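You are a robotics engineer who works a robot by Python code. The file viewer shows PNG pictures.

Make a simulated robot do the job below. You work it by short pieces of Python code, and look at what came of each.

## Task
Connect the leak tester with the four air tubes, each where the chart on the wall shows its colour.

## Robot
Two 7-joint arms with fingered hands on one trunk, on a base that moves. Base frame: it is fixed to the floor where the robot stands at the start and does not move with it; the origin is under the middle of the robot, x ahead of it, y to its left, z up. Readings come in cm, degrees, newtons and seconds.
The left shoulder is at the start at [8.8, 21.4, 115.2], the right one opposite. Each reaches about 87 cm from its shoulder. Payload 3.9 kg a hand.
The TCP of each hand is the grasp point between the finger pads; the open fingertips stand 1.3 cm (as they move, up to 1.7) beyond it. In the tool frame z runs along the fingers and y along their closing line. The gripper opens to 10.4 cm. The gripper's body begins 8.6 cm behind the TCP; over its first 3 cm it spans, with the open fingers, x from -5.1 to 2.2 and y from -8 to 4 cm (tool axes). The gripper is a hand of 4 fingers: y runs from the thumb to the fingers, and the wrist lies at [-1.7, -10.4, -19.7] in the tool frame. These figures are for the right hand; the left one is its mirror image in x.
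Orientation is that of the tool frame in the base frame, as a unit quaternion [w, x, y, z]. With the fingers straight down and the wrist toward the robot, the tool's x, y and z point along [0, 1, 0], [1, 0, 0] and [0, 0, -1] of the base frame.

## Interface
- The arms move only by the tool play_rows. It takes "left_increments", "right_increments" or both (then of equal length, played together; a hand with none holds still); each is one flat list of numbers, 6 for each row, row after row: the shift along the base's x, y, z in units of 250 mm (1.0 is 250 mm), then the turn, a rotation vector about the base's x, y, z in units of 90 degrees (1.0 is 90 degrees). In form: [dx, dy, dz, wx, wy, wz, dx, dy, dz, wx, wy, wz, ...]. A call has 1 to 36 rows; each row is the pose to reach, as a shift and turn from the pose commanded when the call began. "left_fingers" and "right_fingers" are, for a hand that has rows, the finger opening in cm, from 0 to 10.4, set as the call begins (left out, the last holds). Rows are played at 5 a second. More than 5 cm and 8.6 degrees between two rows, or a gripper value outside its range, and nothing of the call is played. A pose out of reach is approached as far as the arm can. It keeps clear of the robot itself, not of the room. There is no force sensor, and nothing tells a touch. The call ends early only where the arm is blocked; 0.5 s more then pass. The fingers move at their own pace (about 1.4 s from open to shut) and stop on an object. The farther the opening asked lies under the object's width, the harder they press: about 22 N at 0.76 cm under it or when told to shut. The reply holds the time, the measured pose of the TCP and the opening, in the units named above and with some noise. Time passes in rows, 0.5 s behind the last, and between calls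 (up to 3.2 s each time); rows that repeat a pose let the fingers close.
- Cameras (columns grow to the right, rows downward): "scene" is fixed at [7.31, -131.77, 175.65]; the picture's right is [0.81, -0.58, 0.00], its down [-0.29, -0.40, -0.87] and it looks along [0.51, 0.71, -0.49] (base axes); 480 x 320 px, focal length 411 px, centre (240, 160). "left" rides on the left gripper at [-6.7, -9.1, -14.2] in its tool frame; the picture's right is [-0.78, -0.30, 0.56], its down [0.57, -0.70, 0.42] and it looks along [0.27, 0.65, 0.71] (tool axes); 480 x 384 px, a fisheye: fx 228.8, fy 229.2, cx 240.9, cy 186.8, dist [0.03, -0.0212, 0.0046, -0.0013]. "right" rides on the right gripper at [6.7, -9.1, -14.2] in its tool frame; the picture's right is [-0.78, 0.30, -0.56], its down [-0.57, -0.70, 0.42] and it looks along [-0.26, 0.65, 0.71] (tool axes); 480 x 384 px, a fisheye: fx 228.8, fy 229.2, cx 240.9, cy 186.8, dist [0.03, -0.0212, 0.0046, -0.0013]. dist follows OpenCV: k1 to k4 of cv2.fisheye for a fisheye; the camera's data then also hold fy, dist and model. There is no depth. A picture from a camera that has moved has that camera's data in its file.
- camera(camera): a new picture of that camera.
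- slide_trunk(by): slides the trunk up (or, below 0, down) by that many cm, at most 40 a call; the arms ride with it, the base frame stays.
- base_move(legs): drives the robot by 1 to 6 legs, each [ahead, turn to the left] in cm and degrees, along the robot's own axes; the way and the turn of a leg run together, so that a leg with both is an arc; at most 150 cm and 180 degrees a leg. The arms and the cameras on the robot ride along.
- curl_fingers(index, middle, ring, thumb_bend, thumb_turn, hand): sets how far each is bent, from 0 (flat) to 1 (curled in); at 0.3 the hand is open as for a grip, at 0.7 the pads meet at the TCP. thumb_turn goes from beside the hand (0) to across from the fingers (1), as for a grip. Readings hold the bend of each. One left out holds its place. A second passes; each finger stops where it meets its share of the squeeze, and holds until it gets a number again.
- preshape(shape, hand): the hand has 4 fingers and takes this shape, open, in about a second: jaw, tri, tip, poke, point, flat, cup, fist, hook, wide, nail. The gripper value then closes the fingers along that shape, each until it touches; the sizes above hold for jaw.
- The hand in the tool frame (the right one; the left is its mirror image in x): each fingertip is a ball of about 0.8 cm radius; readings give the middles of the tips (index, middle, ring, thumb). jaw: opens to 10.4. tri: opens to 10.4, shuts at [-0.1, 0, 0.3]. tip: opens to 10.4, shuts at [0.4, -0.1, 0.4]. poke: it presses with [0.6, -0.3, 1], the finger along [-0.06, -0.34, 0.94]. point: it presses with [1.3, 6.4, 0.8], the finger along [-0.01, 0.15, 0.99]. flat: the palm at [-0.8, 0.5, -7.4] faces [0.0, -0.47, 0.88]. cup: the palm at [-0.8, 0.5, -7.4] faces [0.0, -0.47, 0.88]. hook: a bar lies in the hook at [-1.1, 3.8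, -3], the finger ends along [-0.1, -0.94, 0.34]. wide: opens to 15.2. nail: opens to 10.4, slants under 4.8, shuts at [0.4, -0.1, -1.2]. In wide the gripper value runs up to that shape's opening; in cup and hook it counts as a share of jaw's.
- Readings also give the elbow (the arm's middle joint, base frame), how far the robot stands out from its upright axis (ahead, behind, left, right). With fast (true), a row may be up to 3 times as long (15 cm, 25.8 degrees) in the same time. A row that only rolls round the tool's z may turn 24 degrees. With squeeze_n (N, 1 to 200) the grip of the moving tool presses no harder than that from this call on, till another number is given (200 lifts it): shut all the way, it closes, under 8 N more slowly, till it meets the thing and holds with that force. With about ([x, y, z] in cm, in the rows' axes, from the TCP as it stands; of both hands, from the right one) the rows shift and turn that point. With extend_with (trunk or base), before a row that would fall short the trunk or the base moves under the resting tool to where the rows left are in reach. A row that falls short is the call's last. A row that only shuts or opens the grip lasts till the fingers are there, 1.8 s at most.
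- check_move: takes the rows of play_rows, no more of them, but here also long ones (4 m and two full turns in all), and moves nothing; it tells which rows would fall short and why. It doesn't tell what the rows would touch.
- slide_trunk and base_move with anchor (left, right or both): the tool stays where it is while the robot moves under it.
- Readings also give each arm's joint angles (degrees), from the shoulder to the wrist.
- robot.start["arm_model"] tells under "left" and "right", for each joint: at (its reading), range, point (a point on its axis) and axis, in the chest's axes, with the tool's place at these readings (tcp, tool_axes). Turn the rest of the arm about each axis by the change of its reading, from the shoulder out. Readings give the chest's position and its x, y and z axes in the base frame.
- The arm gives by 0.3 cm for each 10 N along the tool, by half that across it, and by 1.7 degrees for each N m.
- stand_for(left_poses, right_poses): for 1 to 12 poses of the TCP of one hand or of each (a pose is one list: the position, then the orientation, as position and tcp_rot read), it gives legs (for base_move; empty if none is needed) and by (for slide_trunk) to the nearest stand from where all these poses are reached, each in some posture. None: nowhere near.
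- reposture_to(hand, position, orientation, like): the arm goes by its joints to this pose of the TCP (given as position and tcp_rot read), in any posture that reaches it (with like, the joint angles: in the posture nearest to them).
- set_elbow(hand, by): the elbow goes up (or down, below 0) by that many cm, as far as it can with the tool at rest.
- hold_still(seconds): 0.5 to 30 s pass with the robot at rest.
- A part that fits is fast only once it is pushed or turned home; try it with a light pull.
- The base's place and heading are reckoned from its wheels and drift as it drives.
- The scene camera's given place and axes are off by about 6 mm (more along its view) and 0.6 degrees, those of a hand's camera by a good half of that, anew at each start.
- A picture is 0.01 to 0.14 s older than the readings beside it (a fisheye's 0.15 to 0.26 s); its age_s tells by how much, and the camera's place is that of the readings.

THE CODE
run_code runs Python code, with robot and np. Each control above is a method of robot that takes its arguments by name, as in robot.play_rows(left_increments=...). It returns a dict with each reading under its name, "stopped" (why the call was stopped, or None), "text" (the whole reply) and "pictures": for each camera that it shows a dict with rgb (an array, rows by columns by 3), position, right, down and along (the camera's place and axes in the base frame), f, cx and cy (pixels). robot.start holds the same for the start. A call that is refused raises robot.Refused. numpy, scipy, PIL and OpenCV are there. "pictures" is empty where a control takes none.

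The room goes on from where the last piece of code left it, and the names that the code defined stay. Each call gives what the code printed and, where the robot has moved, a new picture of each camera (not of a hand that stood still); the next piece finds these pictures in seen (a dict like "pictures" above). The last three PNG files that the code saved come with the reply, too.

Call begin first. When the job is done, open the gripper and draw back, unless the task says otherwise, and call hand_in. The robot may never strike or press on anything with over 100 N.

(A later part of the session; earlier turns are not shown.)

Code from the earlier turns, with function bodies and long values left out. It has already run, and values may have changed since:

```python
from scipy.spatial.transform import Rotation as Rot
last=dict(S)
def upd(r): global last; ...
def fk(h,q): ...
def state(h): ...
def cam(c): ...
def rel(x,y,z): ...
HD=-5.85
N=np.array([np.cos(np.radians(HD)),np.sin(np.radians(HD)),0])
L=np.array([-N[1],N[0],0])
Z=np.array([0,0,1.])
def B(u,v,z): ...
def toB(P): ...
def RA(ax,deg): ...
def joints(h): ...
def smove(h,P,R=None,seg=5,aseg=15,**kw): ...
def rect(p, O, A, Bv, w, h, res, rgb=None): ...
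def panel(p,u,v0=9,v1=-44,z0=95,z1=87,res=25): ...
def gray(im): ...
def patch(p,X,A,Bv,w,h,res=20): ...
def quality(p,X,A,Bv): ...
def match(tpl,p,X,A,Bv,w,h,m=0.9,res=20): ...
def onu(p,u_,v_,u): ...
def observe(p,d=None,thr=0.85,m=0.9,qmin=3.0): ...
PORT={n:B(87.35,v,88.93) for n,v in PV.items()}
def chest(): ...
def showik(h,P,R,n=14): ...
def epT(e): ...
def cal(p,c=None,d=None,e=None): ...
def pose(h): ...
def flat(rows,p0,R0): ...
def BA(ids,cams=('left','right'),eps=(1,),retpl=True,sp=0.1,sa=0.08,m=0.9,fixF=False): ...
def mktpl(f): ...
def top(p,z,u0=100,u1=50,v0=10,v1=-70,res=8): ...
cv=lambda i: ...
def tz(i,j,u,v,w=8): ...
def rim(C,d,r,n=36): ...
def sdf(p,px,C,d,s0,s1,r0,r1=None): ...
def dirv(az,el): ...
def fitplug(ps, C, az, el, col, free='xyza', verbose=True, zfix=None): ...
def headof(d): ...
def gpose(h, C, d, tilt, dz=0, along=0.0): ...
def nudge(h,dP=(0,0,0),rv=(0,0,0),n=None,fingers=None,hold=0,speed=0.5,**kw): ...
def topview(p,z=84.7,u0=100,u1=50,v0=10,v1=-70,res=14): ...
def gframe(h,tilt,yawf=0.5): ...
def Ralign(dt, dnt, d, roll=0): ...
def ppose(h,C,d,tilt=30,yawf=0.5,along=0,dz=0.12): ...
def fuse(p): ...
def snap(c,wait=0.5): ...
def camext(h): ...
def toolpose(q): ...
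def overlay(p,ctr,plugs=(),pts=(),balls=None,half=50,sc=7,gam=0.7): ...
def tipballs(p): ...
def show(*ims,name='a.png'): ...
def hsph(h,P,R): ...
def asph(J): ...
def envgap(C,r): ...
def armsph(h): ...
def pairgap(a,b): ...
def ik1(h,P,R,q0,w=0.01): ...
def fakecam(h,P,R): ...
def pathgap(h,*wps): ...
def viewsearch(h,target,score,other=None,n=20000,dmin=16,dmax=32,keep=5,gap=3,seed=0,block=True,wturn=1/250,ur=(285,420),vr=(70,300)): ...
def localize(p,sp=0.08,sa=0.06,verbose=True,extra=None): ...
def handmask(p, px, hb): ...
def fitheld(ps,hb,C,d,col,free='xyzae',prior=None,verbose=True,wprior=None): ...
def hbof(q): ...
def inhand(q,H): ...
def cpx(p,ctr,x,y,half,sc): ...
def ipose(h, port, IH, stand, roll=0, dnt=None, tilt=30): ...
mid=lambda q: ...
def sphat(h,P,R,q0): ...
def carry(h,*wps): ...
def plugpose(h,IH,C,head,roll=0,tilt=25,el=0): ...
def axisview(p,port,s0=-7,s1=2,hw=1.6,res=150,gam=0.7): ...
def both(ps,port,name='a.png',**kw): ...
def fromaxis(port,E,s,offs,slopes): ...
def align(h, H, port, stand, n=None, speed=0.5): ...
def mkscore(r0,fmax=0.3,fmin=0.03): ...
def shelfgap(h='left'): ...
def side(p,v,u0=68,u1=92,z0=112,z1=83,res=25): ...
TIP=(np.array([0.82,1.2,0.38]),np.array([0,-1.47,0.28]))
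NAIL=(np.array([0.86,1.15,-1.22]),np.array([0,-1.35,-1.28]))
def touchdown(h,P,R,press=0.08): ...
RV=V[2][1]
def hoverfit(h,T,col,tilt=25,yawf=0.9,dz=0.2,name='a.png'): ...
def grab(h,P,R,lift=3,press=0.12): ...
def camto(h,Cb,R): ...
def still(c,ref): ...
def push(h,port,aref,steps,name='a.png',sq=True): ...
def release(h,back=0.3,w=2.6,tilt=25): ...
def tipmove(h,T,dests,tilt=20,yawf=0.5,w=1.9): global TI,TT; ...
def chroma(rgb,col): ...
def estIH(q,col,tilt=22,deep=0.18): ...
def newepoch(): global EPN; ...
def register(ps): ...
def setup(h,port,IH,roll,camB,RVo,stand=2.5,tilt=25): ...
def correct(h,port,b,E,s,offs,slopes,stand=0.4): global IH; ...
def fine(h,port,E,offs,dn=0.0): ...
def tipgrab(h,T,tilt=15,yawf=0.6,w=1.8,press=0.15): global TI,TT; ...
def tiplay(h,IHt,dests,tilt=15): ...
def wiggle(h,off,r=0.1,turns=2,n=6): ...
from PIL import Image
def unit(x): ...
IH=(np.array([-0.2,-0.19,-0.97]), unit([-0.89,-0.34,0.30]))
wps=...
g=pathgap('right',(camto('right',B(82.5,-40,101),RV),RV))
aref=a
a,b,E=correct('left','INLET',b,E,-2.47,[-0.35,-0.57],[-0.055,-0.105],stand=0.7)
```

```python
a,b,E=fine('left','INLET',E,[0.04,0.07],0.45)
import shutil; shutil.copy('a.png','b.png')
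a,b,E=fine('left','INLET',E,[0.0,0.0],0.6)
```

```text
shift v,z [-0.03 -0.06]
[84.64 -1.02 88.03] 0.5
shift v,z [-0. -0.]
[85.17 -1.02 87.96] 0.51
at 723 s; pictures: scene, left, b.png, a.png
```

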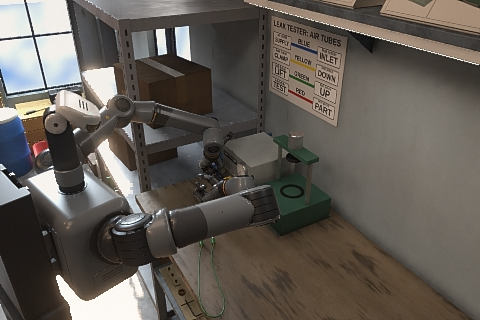

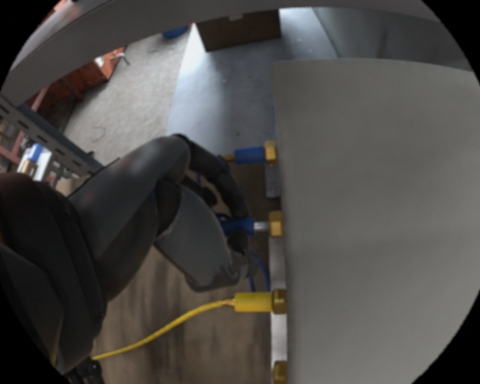

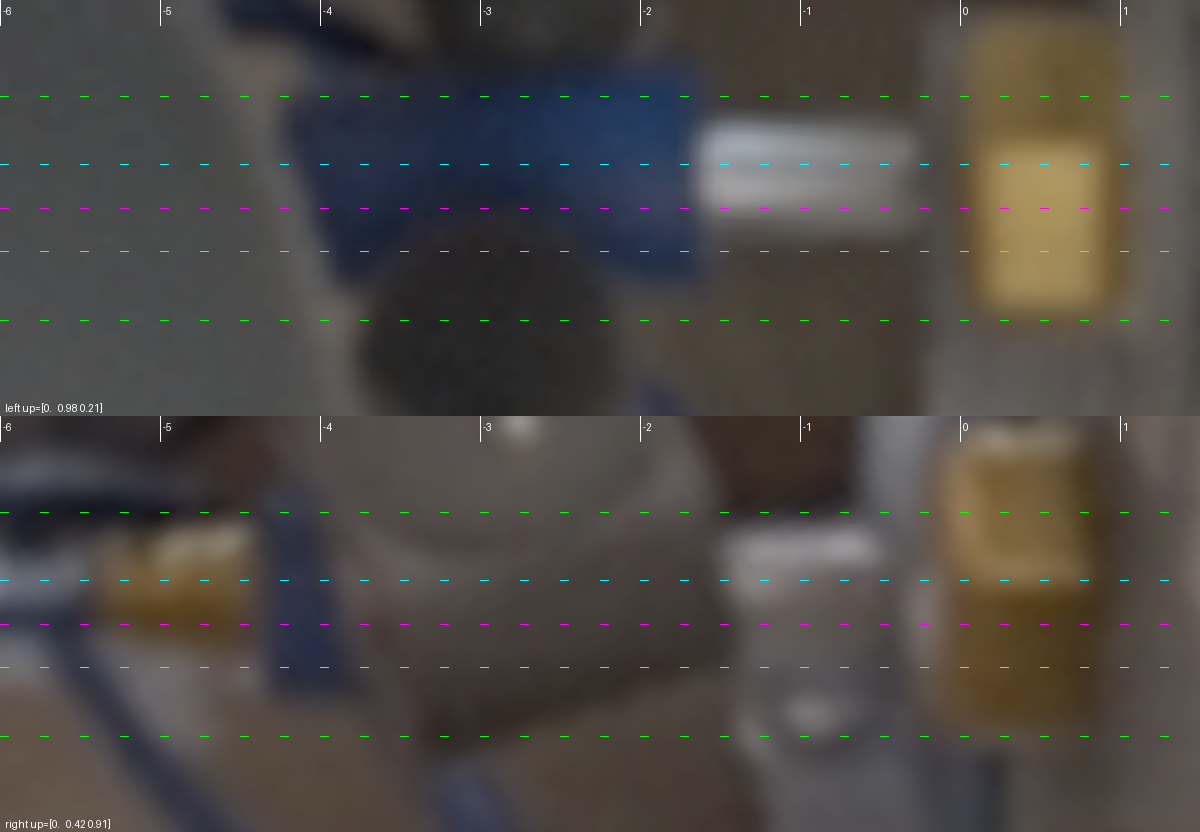

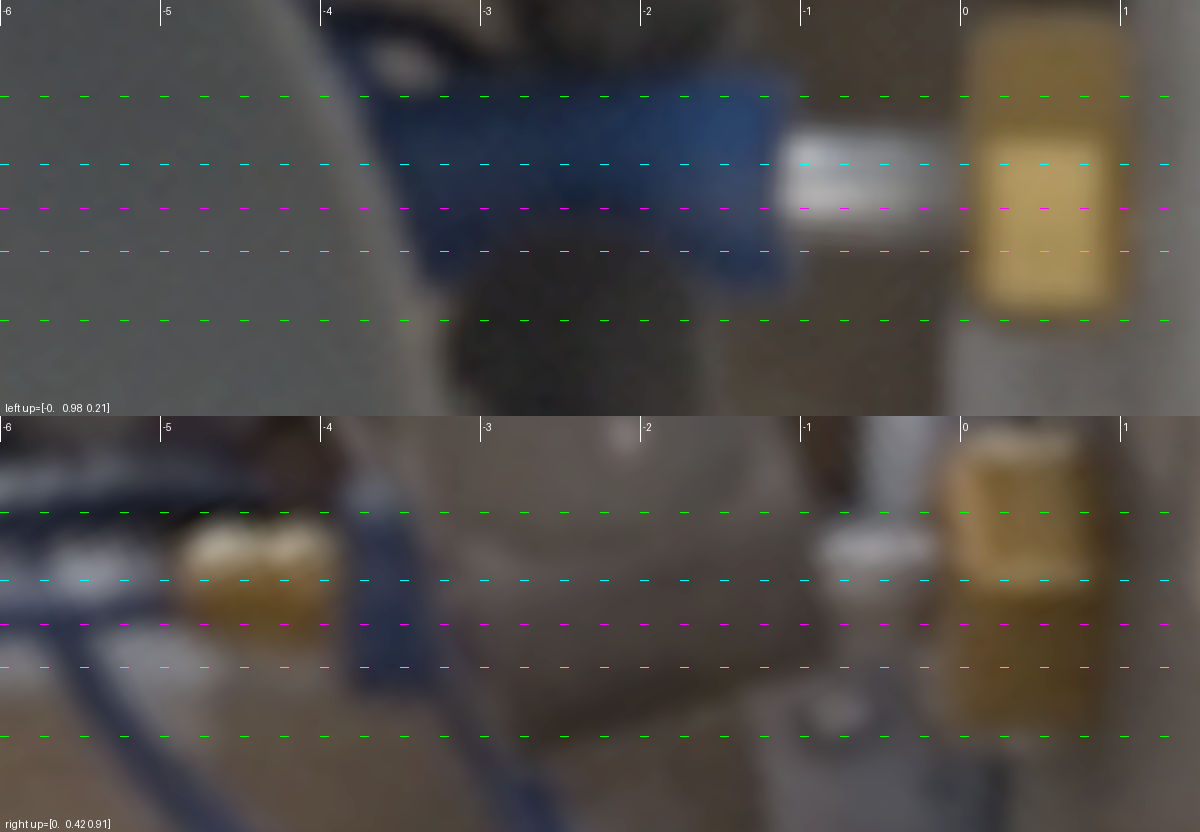

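```python
nudge('left',L*0.04+N*0.2,speed=0.12)
a,b=push('left','INLET',aref,[0.5,0.45,0.35,0.25])
```

```text
0.50 [85.66 -0.86 87.92] 0.34 [-0.75  0.69 -1.09  0.43 -1.35 -1.4 ]
0.45 [85.9  -0.75 87.97] 0.34 [-0.75  0.69 -1.09  0.43 -1.35 -1.4 ]
0.35 [85.99 -0.78 87.99] 0.33 [-0.75  0.69 -1.09  0.54 -1.24 -1.38]
0.25 [86.18 -0.77 88.  ] 0.31 [-0.75  0.69 -1.09  0.54 -1.24 -1.38]
at 731 s; pictures: scene, left, a.png
```

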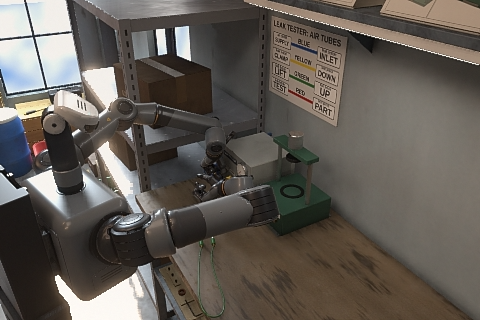

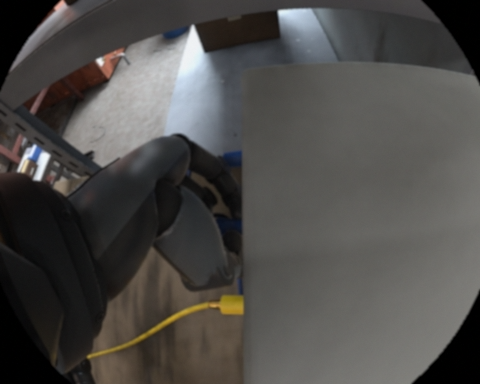

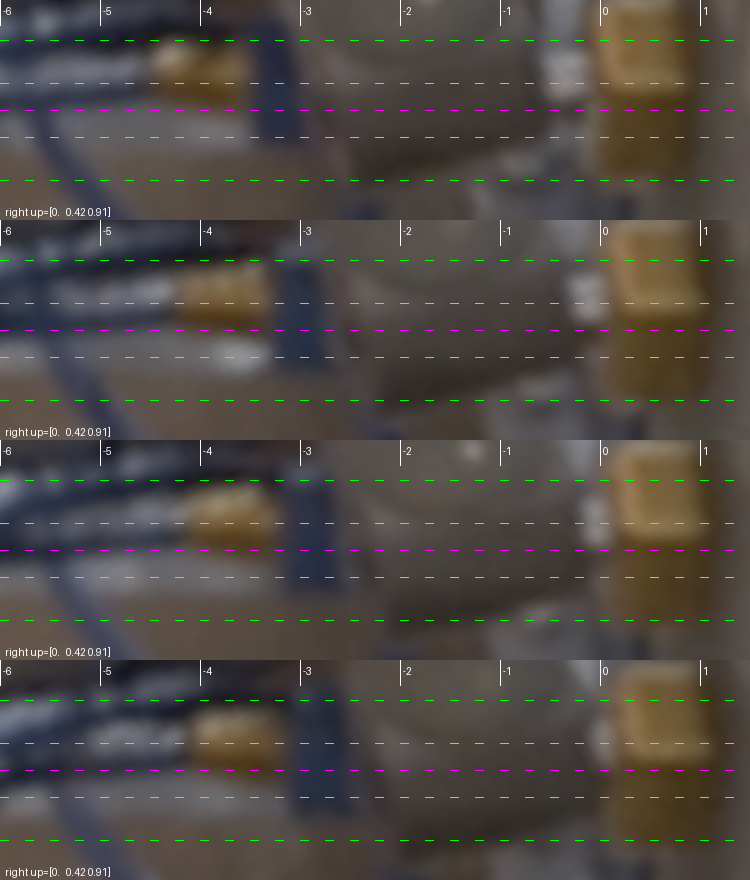

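```python
a,b=push('left','INLET',aref,[-0.4,-0.3],sq=False)
tp,tR=toolpose(b); print('plug axis by hand',toB(tp+tR@IH[0]),(tR@IH[1])@np.array([N,L,Z]).T)
print([toB(x[0]) for x in tipballs(b)])
```

```text
-0.40 [86.11 -0.75 88.06] 0.31 [-0.75  0.69 -1.09  0.54 -1.24 -1.38]
-0.30 [86.05 -0.81 87.94] 0.3 [-0.75  0.69 -1.09  0.54 -1.24 -1.38]
plug axis by hand [85.86 -0.89 88.88] [ 1.  0. -0.]
[array([86.02,  0.27, 88.98]), array([85.47, -1.98, 89.37])]
at 733 s; pictures: scene, a.png
```

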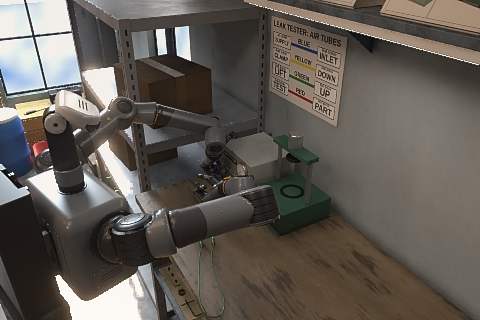

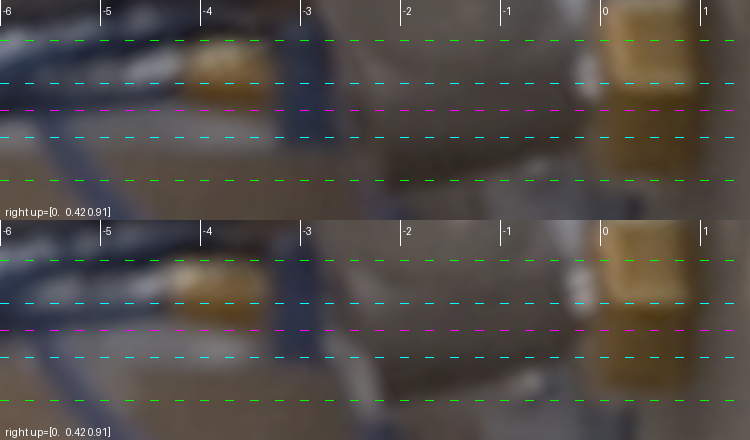

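```python
TI,TT=NAIL
dt,dnt,m=gframe('left',32,1.0)
Rb=Ralign(dt,dnt,N,-10); Pb=PORT['INLET']+N*0.07+L*0.05-N*4.5-Rb@m
tp,tR=toolpose(cal(snap('left',0)))
rv=np.degrees(Rot.from_matrix(Rb@tR.T).as_rotvec()); print(toB(Pb),toB(tp),rv)
nudge('left',fingers=2.2,n=5)
b1=cal(snap('left')); a1=still('right',aref)
tp,tR=toolpose(b1); rv=np.degrees(Rot.from_matrix(Rb@tR.T).as_rotvec()); print(toB(tp),rv,last['left_gripper_width'])
nudge('left',Pb-tp,rv,speed=0.4)
b=cal(snap('left')); a=still('right',aref)
print(toB(toolpose(b)[0]),[toB(x[0]) for x in tipballs(b)])
both([a1,a,b],'INLET',s0=-7,s1=1.5,res=130,hw=1.5)
```

```text
[83.18 -1.34 87.65] [86.05 -0.81 87.94] [-0.34 -7.25 -1.08]
[86.2  -0.91 88.05] [-0.45 -7.31 -0.94] 2.21
[83.19 -1.36 87.64] [array([82.82,  0.77, 88.43]), array([83.25, -2.94, 89.36])]
at 738 s; pictures: scene, left, a.png
```

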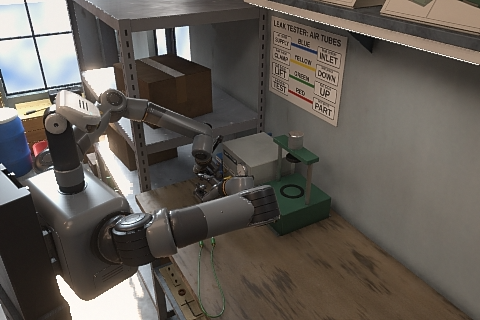

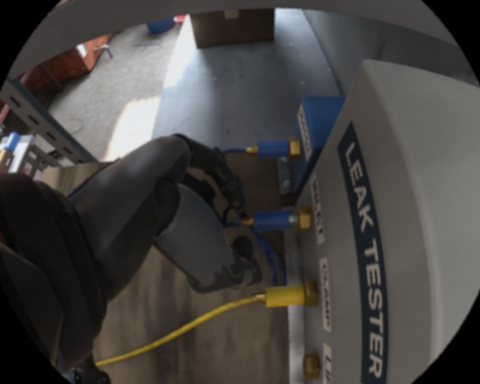

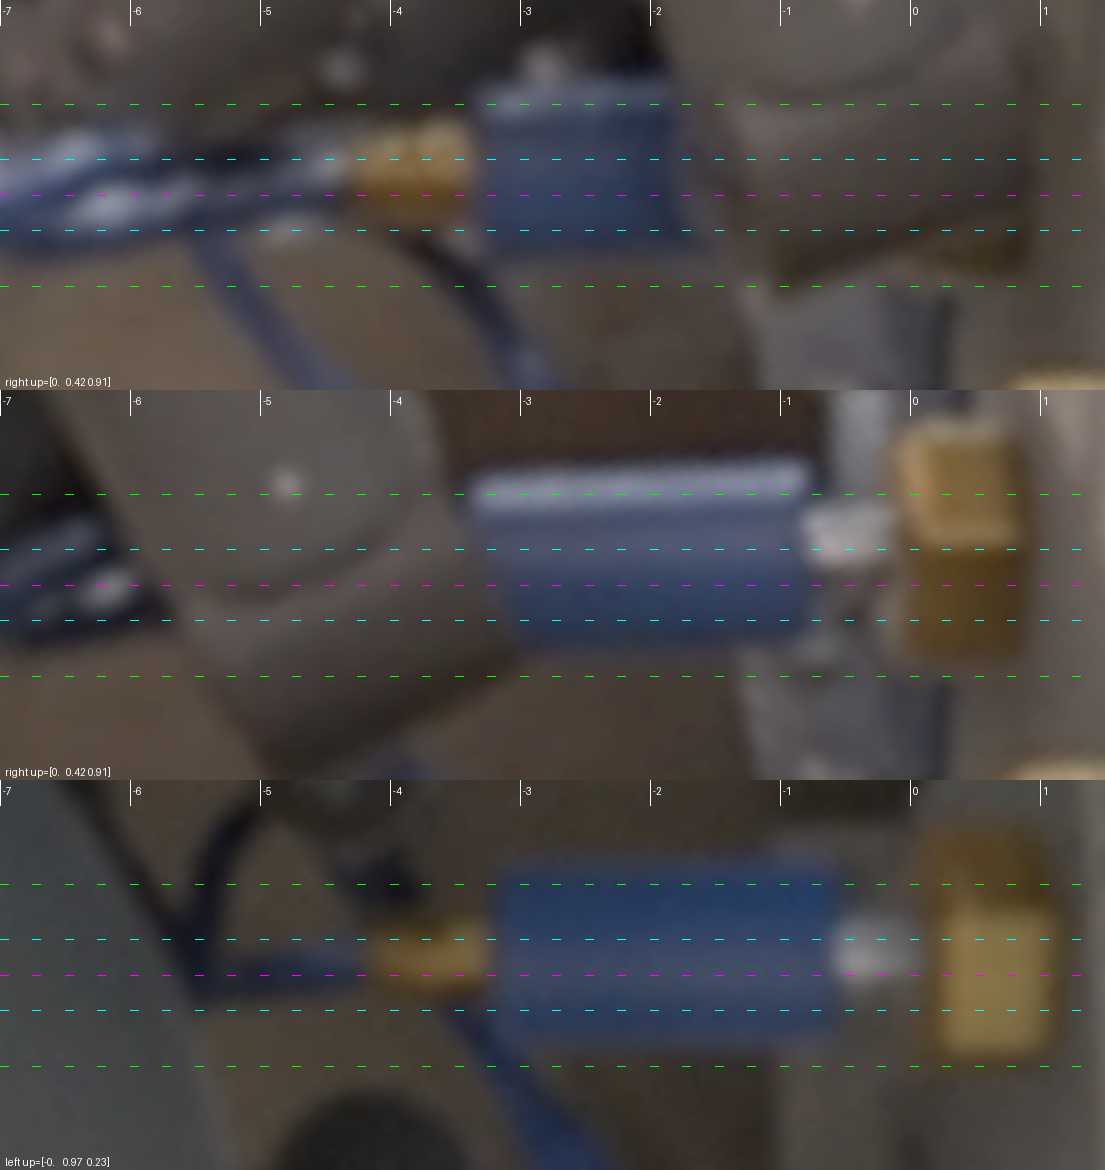

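```python
nudge('left',L*0.1,speed=0.2)
nudge('left',fingers=0.0,n=8,squeeze_n=22)
b=cal(snap('left')); a=still('right',aref)
print(last['left_gripper_width'],toB(toolpose(b)[0]),[toB(x[0]) for x in tipballs(b)])
both([a,b],'INLET',s0=-7,s1=1.5,res=130,hw=1.5,name='b.png')
a,b=push('left','INLET',aref,[0.5,0.4,0.35],sq=False)
```

```text
0.0 [83.26 -1.21 87.56] [array([83.13, -0.45, 88.75]), array([83.02, -2.17, 88.96])]
0.50 [83.34 -1.15 87.56] 0.0 [-0.71  0.35 -1.18  0.1  -1.07 -1.41]
0.40 [83.61 -1.12 87.57] 0.0 [-0.71  0.35 -1.18  0.12 -0.97 -1.39]
0.35 [84.09 -1.15 87.57] 0.0 [-0.71  0.35 -1.18  0.12 -0.97 -1.39]
at 747 s; pictures: scene, left, b.png, a.png
```

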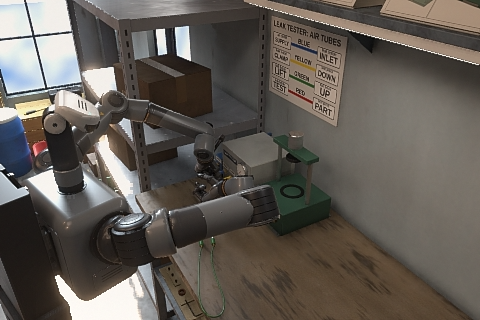

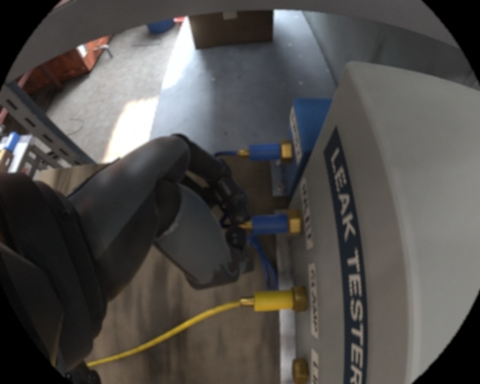

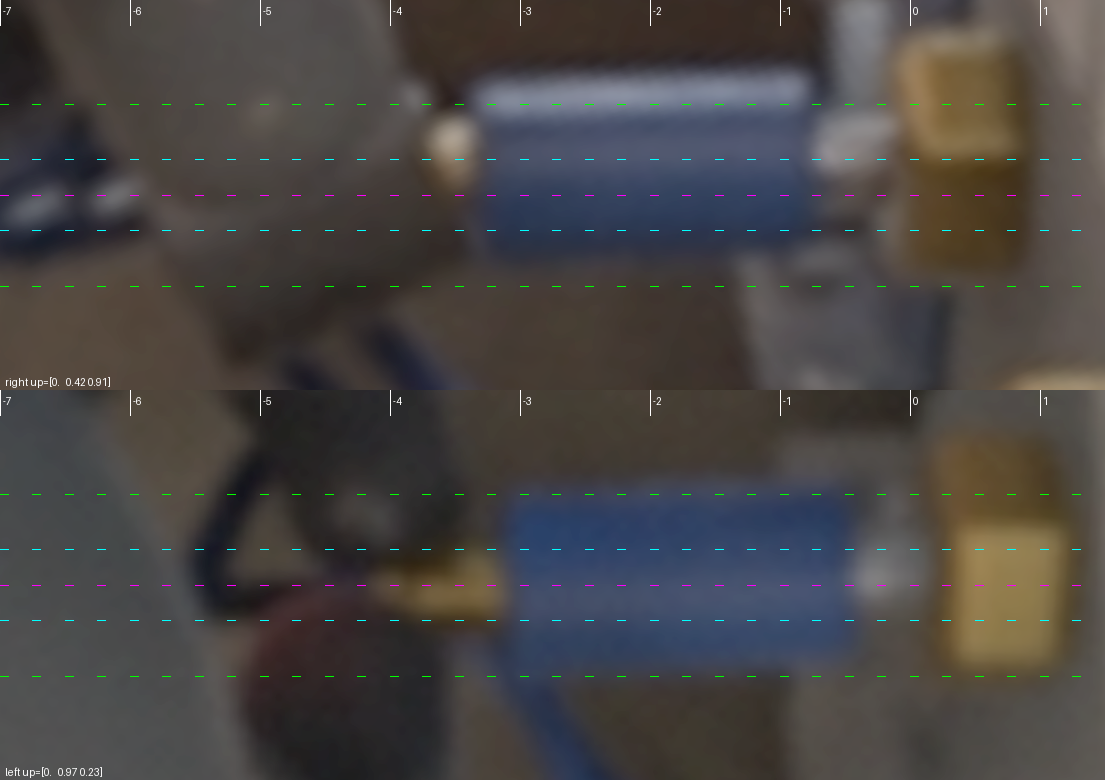

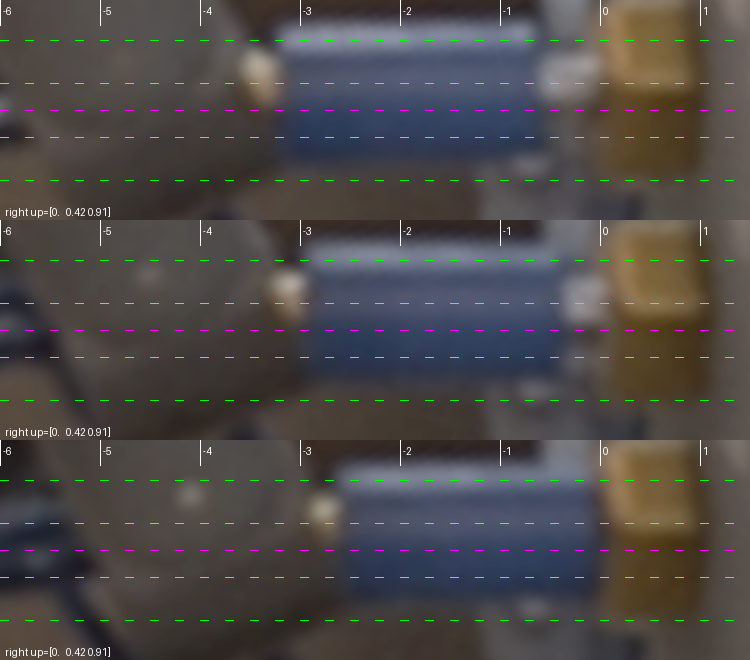

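```python
a,b=push('left','INLET',aref,[0.25,-0.7,-0.3],sq=False)
```

```text
0.25 [84.04 -1.09 87.55] 0.0 [-0.71  0.35 -1.18  0.12 -0.97 -1.39]
-0.70 [83.94 -1.21 87.59] 0.0 [-0.71  0.35 -1.18  0.12 -0.97 -1.39]
-0.30 [83.92 -1.15 87.62] 0.0 [-0.71  0.35 -1.18  0.12 -0.97 -1.39]
at 751 s; pictures: scene, a.png
```

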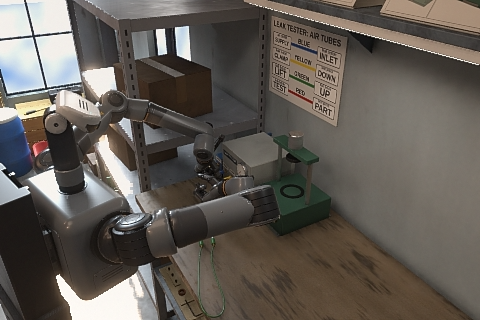

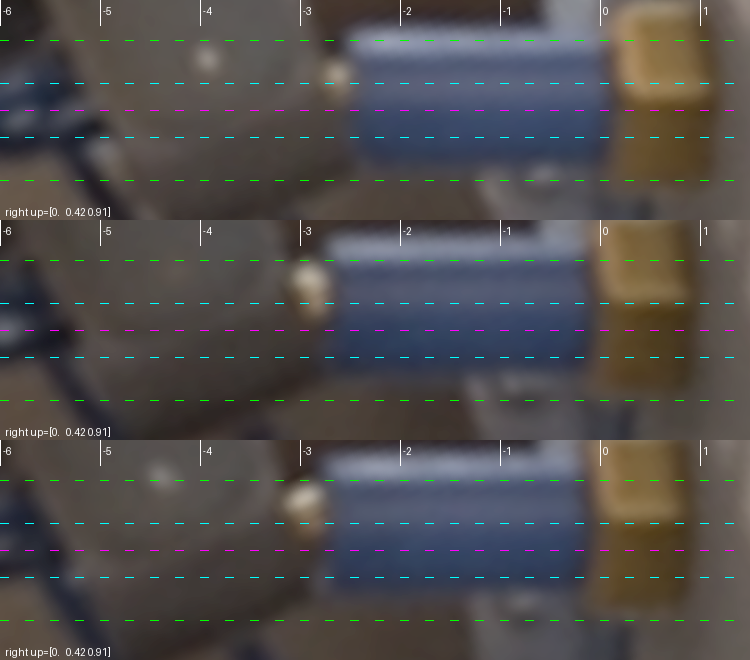

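```python
nudge('left',N*0.25,speed=0.2)
nudge('left',fingers=2.6,n=5)
up=-pose('left')[1]@gframe('left',28,1)[1]
nudge('left',up*3.0-N*0.6,speed=0.6)
b=cal(snap('left')); a=still('right',aref)
both([b,a],'INLET',s0=-9,s1=1.5,res=110,hw=2.2)
```

```text
at 755 s; pictures: scene, left, a.png
```

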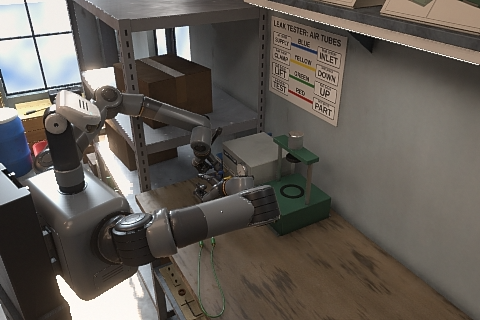

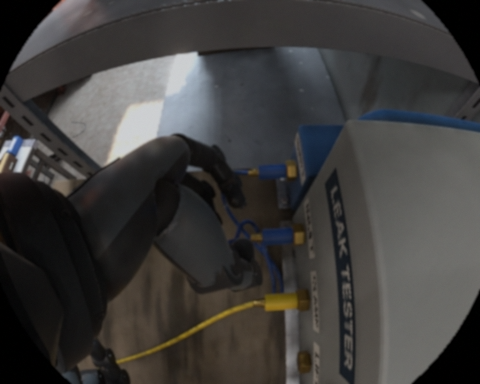

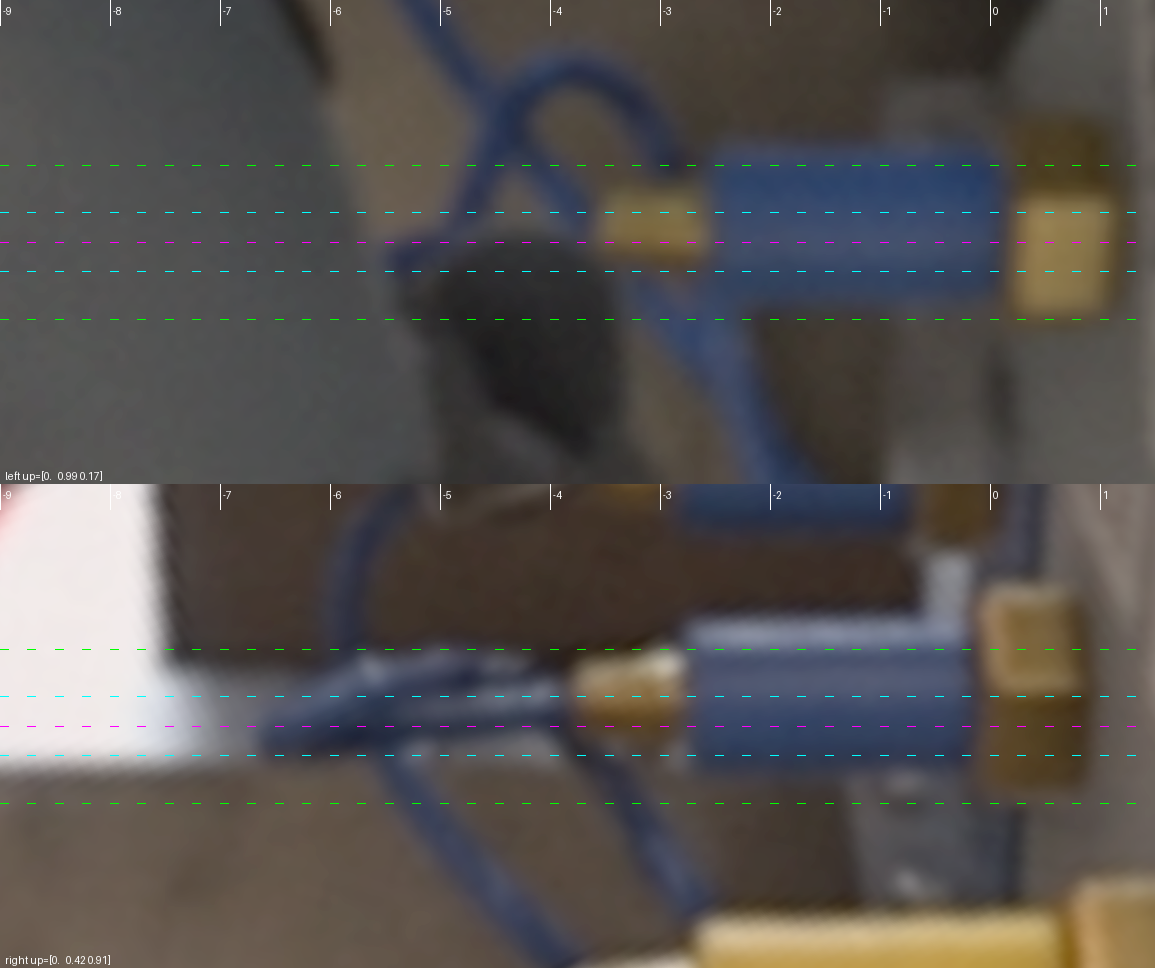

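```python
nudge('left',Z*1.5-N*6,speed=1.5)
b=localize(snap('left')); a=still('right',aref)
Image.fromarray(b['rgb']).crop((200,60,440,320)).resize((960,1040),Image.LANCZOS).save('a.png')
Image.fromarray(a['rgb']).crop((20,20,200,200)).rotate(180).resize((1000,1000),Image.LANCZOS).save('b.png')
```

```text
loc left [ 0.04  0.03 -0.03  0.04  0.02 -0.04] ['SUPPLY', 'INLET', 'CLAMP', 'LIFT', 'logo'] rms 0.07
at 757 s; pictures: scene, left, a.png, b.png
```

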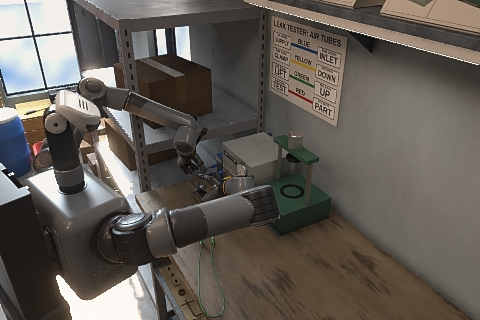

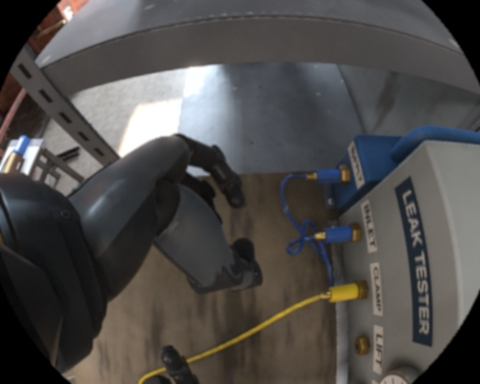

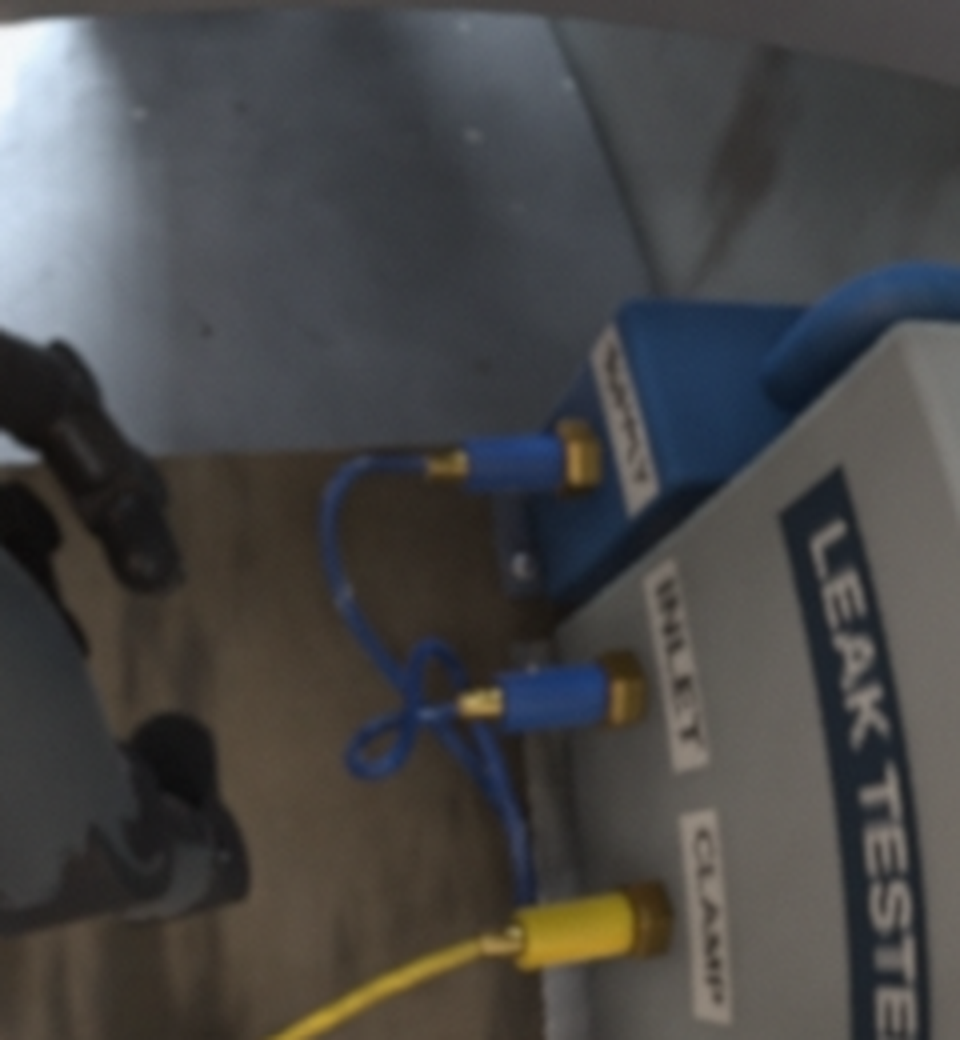

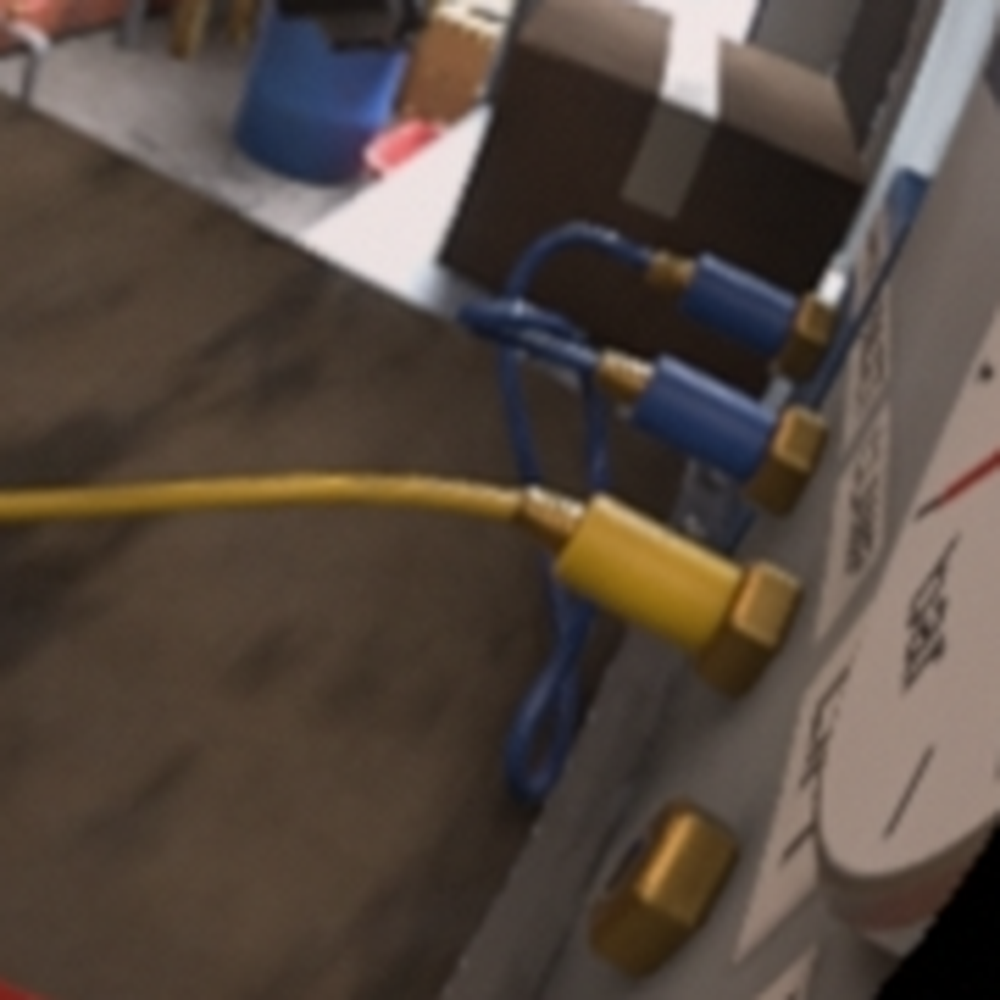

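```python
Pv=camto('right',B(82.5,-40,101),RV)
TI,TT=TIP
Tn=(B(62.8,-31.6,84.68),dirv(HD+70,0))
P,R=ppose('right',*Tn,tilt=15,yawf=0.6,dz=0.3)
Ph=P+Z*7-Tn[1]*4
g=pathgap('right',(Pv,RV),(B(68,-36,99),RV),(Ph,R))
```

```text
path min: hand-env, arm-env, other arm, joint margin, -ik err [ 3.29  7.5   7.08  3.95 -0.01] end q [ 115.   60. -102.  140. -107.   85.  -26.]
at 757 s; pictures: none, as the robot has not moved
```

```python
for dz,bk in ((4,1),(4,3),(0,0)):
    g=pathgap('right',(Pv,RV),(B(69,-36,99),RV),(P+Z*dz-Tn[1]*bk,R))
r=robot.check_move(right_increments=[0,0,0.01,0,0,0]); print(r['text'][:300])
print(last['right_joint angles'],last['chest'] if 'chest' in last else [k for k in last])
```

```text
path min: hand-env, arm-env, other arm, joint margin, -ik err [ 3.09  7.5   7.08 10.51 -0.  ] end q [ 111.   51. -103.  133. -110.   84.  -23.]
path min: hand-env, arm-env, other arm, joint margin, -ik err [ 3.09  7.5   7.08  6.86 -0.01] end q [ 111.   54. -104.  137. -111.   84.  -22.]
path min: hand-env, arm-env, other arm, joint margin, -ik err [-0.91  7.5   7.08 13.47 -0.  ] end q [ 106.   45. -105.  129. -116.   84.  -19.]
every row is in reach
right fingertips at the last pose, as now bent (base frame): [[70.1, -18.2, 93.7], [69.9, -23.9, 95.5], [68.3, -25.1, 96.2], [70.7, -19.1, 97.6]]
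[89.3, 49.4, -111.1, 94.5, 13.0, 38.4, -98.6] ['stopped', 'text', 'time_s', 'left_position', 'left_tcp_rot', 'left_gripper_width', 'left_shape', 'left_bend', 'left_fingertips', 'left_joint angles', 'left_elbow', 'right_position', 'right_tcp_rot', 'right_gripper_width', 'right_shape', 'right_bend', 'right_fingertips', 'right_joint angles', 'right_elbow', 'trunk travel left (down, up)', 'robot x, y, heading', 'stands out', 'chest position', 'chest axes', 'pictures', 'arm_model', "right joints allow a turn about the tool's z of", "left joints allow a turn about the tool's z of", 'taken', 'left hand out of reach, approached as far as the arm can', 'right hand out of reach, approached as far as the arm can']
at 757 s; pictures: scene
```

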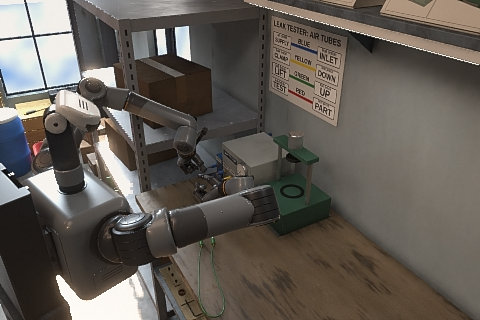

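```python
smove('right',Pv,RV,seg=10)
smove('right',B(70,-38,99),RV,seg=10)
smove('right',P+Z*4.5-Tn[1]*2.5,R,seg=5,aseg=20)
q=localize(snap('right'))
Tn=fitplug([q],B(62.8,-31.6,84.68),HD+70,0,'green','xya')
Tf=fitplug([q],B(66.6,-32.9,84.68),HD+70,0,'green','xya')
show(topview(q,84.7,76,52,-16,-48,23.34),overlay(q,(Tn[0]+Tf[0])/2,[Tn,Tf],half=70,sc=4))
```

```text
right p=[ 66.82 -34.43  97.27] w=2.33 q=[  88.   77. -116.  111.    2.   48. -100.] elbow=[ 52. -79. 120.] chestz=112.88 gap 57.2
right p=[ 65.77 -44.99  98.89] w=2.33 q=[  91.   94. -122.  112.   -6.   61. -101.] elbow=[ 45. -84. 121.] chestz=112.47 gap 67.4
right p=[ 58.14 -40.67  89.71] w=2.33 q=[ 129.   46. -118.  136. -104.   70.  -16.] elbow=[ 54. -62. 135.] chestz=112.6 gap 45.1
loc right [ 0.14 -0.07 -0.06  0.01  0.    0.11] ['LIFT', 'TEST', 'PART', 'DOWN', 'UP'] rms 0.11
green B [ 62.82 -31.62  84.68] head 70.8 el 0.0 hl 1.27 r 0.68 rms 0.05
green B [ 66.56 -32.95  84.68] head 70.1 el 0.0 hl 1.27 r 0.68 rms 0.05
at 770 s; pictures: scene, right, a.png
```

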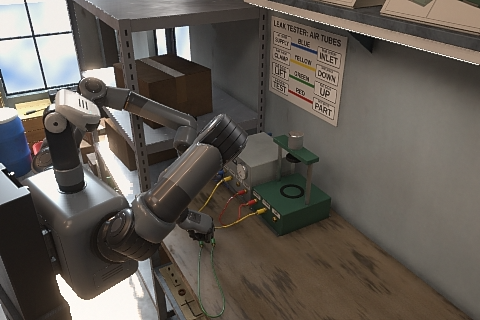

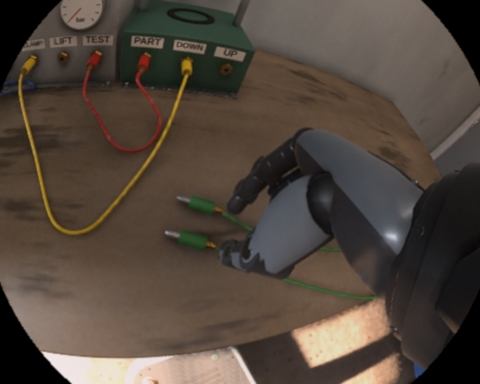

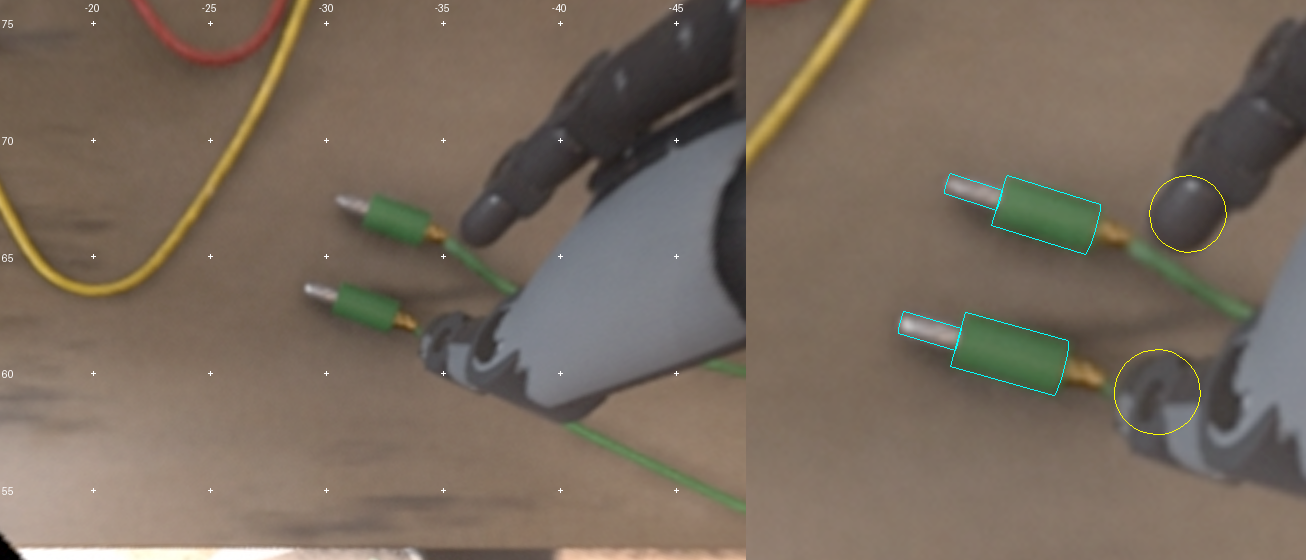

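```python
IHt=tipgrab('right',Tn)
wp=[plugpose('right',IHt,B(u,v,z),hd,tilt=15) for u,v,z,hd in [(62.8,-28.5,86.3,55),(62,-26,86,25)]]
pathgap('right',*wp);
```

```text
right p=[ 59.13 -38.3   87.48] w=1.65 q=[ 126.   41. -117.  130. -105.   69.  -16.] elbow=[ 55. -59. 132.] chestz=112.6 gap 42.6
right p=[ 59.03 -38.4   86.68] w=1.65 q=[ 124.   39. -118.  130. -107.   69.  -14.] elbow=[ 55. -58. 132.] chestz=112.6 gap 42.9
down [-0.09  0.    0.11] [array([ 64.45, -32.18,  85.01]), array([ 61.17, -31.14,  85.13])]
w 0.61 [ 0.76  0.95  0.4   0.03 -1.32  0.35]
path min: hand-env, arm-env, other arm, joint margin, -ik err [ 0.44 16.27  6.12 19.05 -0.  ] end q [ 117.   19. -112.   98.  -72.   87.   11.]
at 781 s; pictures: scene, right, b.png
```

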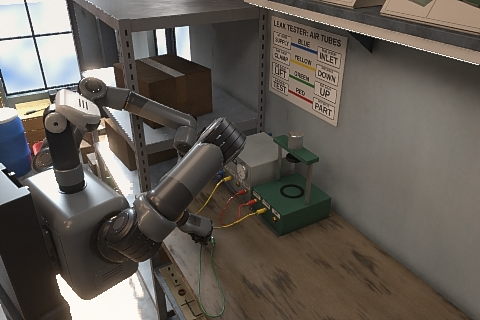

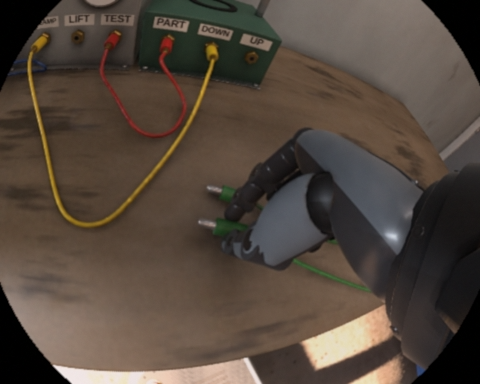

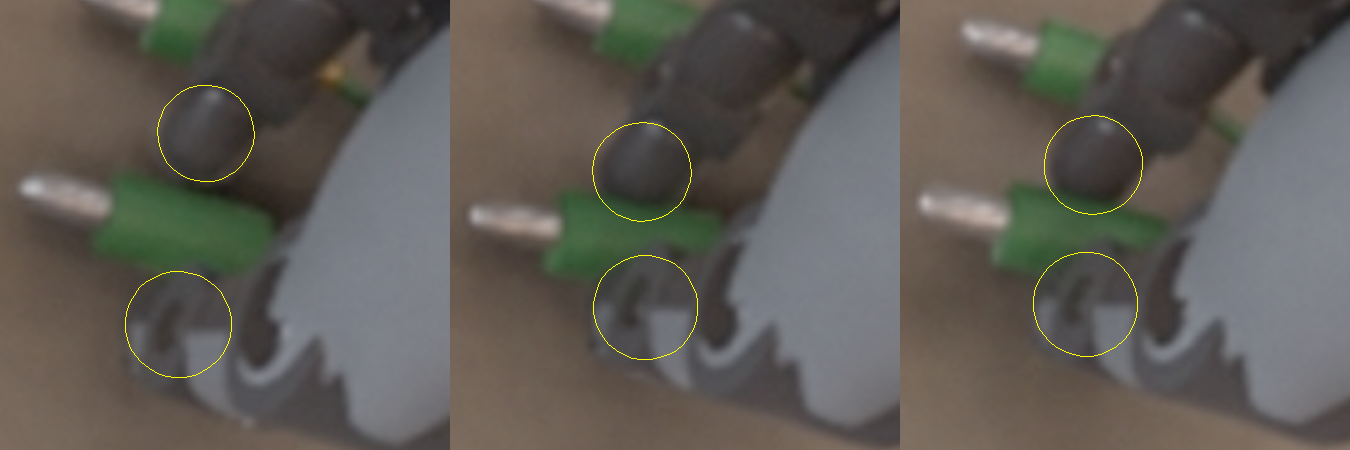

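```python
try:
    tiplay('right',IHt,[(62.8,-28.8,85.7,58),(62,-26,85.6,30)])
except RuntimeError as e: print('ERR',e)
q=localize(snap('right'))
show(topview(q,84.7,76,50,-12,-46,24))
```

```text
right p=[ 59.23 -35.38  86.3 ] w=0.61 q=[ 120.   30. -113.  117.  -94.   78.   -5.] elbow=[ 57. -54. 129.] chestz=112.68 gap 36.1
right p=[ 58.52 -32.46  86.19] w=0.73 q=[ 116.   20. -110.  100.  -77.   87.    9.] elbow=[ 57. -50. 126.] chestz=112.63 gap 28.1
loc right [ 0.07  0.   -0.07  0.02  0.01  0.01] ['PART', 'DOWN', 'UP'] rms 0.04
at 790 s; pictures: scene, right, a.png
```

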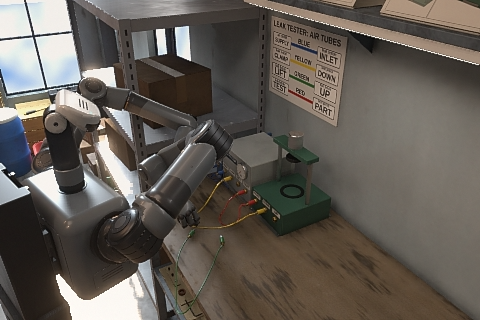

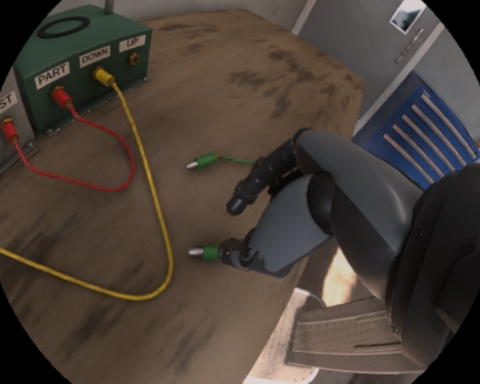

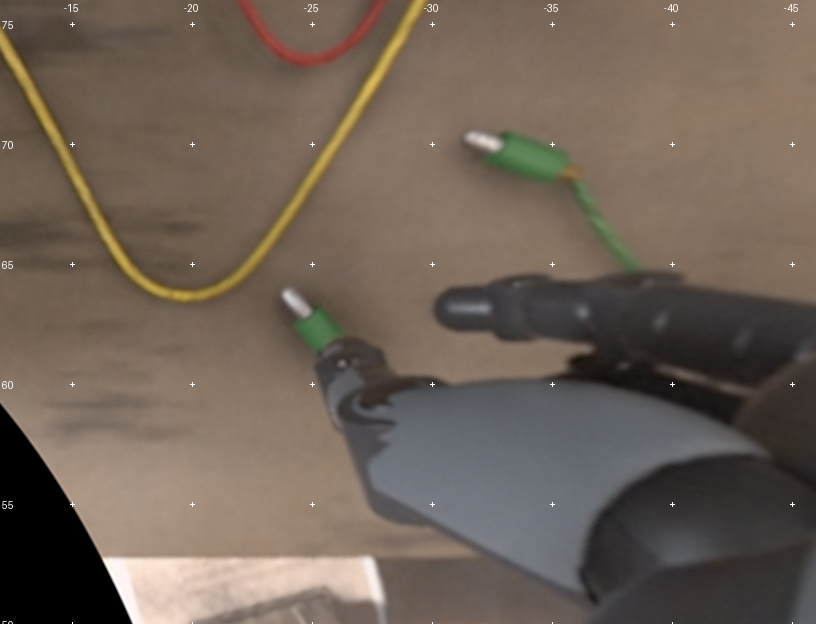

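```python
Tf=fitplug([q],B(69.5,-34.2,84.68),HD+70,0,'green','xya')
nudge('right',Z*2,speed=1)
upd(robot.preshape(shape='nail',hand='right'))
nudge('right',fingers=2.4,n=6)
TI,TT=NAIL
P,R=ppose('right',*Tf,tilt=26,yawf=0.9,dz=0.2)
pathgap('right',(P+Z*3.5-Tf[1]*3.2,R),(P,R))
T,P,R,q=hoverfit('right',Tf,'green',tilt=26,yawf=0.9)
for nm,t in zip(['idx','mid','ring','thumb'],q['tips']): print(nm,toB(P+R@t))
show(topview(q,84.7,78,54,-20,-50,23.34),overlay(q,T[0],[T],half=70,sc=4))
```

```text
green B [ 69.42 -33.93  84.68] head 70.6 el 0.0 hl 1.27 r 0.68 rms 0.13
path min: hand-env, arm-env, other arm, joint margin, -ik err [-2.2  12.65  6.17  9.11 -0.01] end q [ 102.   55. -110.  127. -127.   73.  -16.]
right p=[ 64.36 -43.77  86.93] w=2.53 q=[ 122.   57. -126.  134. -120.   63.  -11.] elbow=[ 54. -68. 131.] chestz=112.53 gap 49.5
loc right [ 0.05 -0.01  0.04 -0.01  0.01  0.04] ['TEST', 'PART', 'DOWN', 'UP'] rms 0.10
green B [ 69.4  -33.96  84.68] head 70.5 el 0.0 hl 1.27 r 0.68 rms 0.06
idx [ 71.27 -34.77  84.82]
mid [ 67.75 -36.11  87.22]
ring [ 66.37 -37.72  87.37]
thumb [ 67.55 -33.07  85.04]
at 798 s; pictures: scene, right, a.png
```

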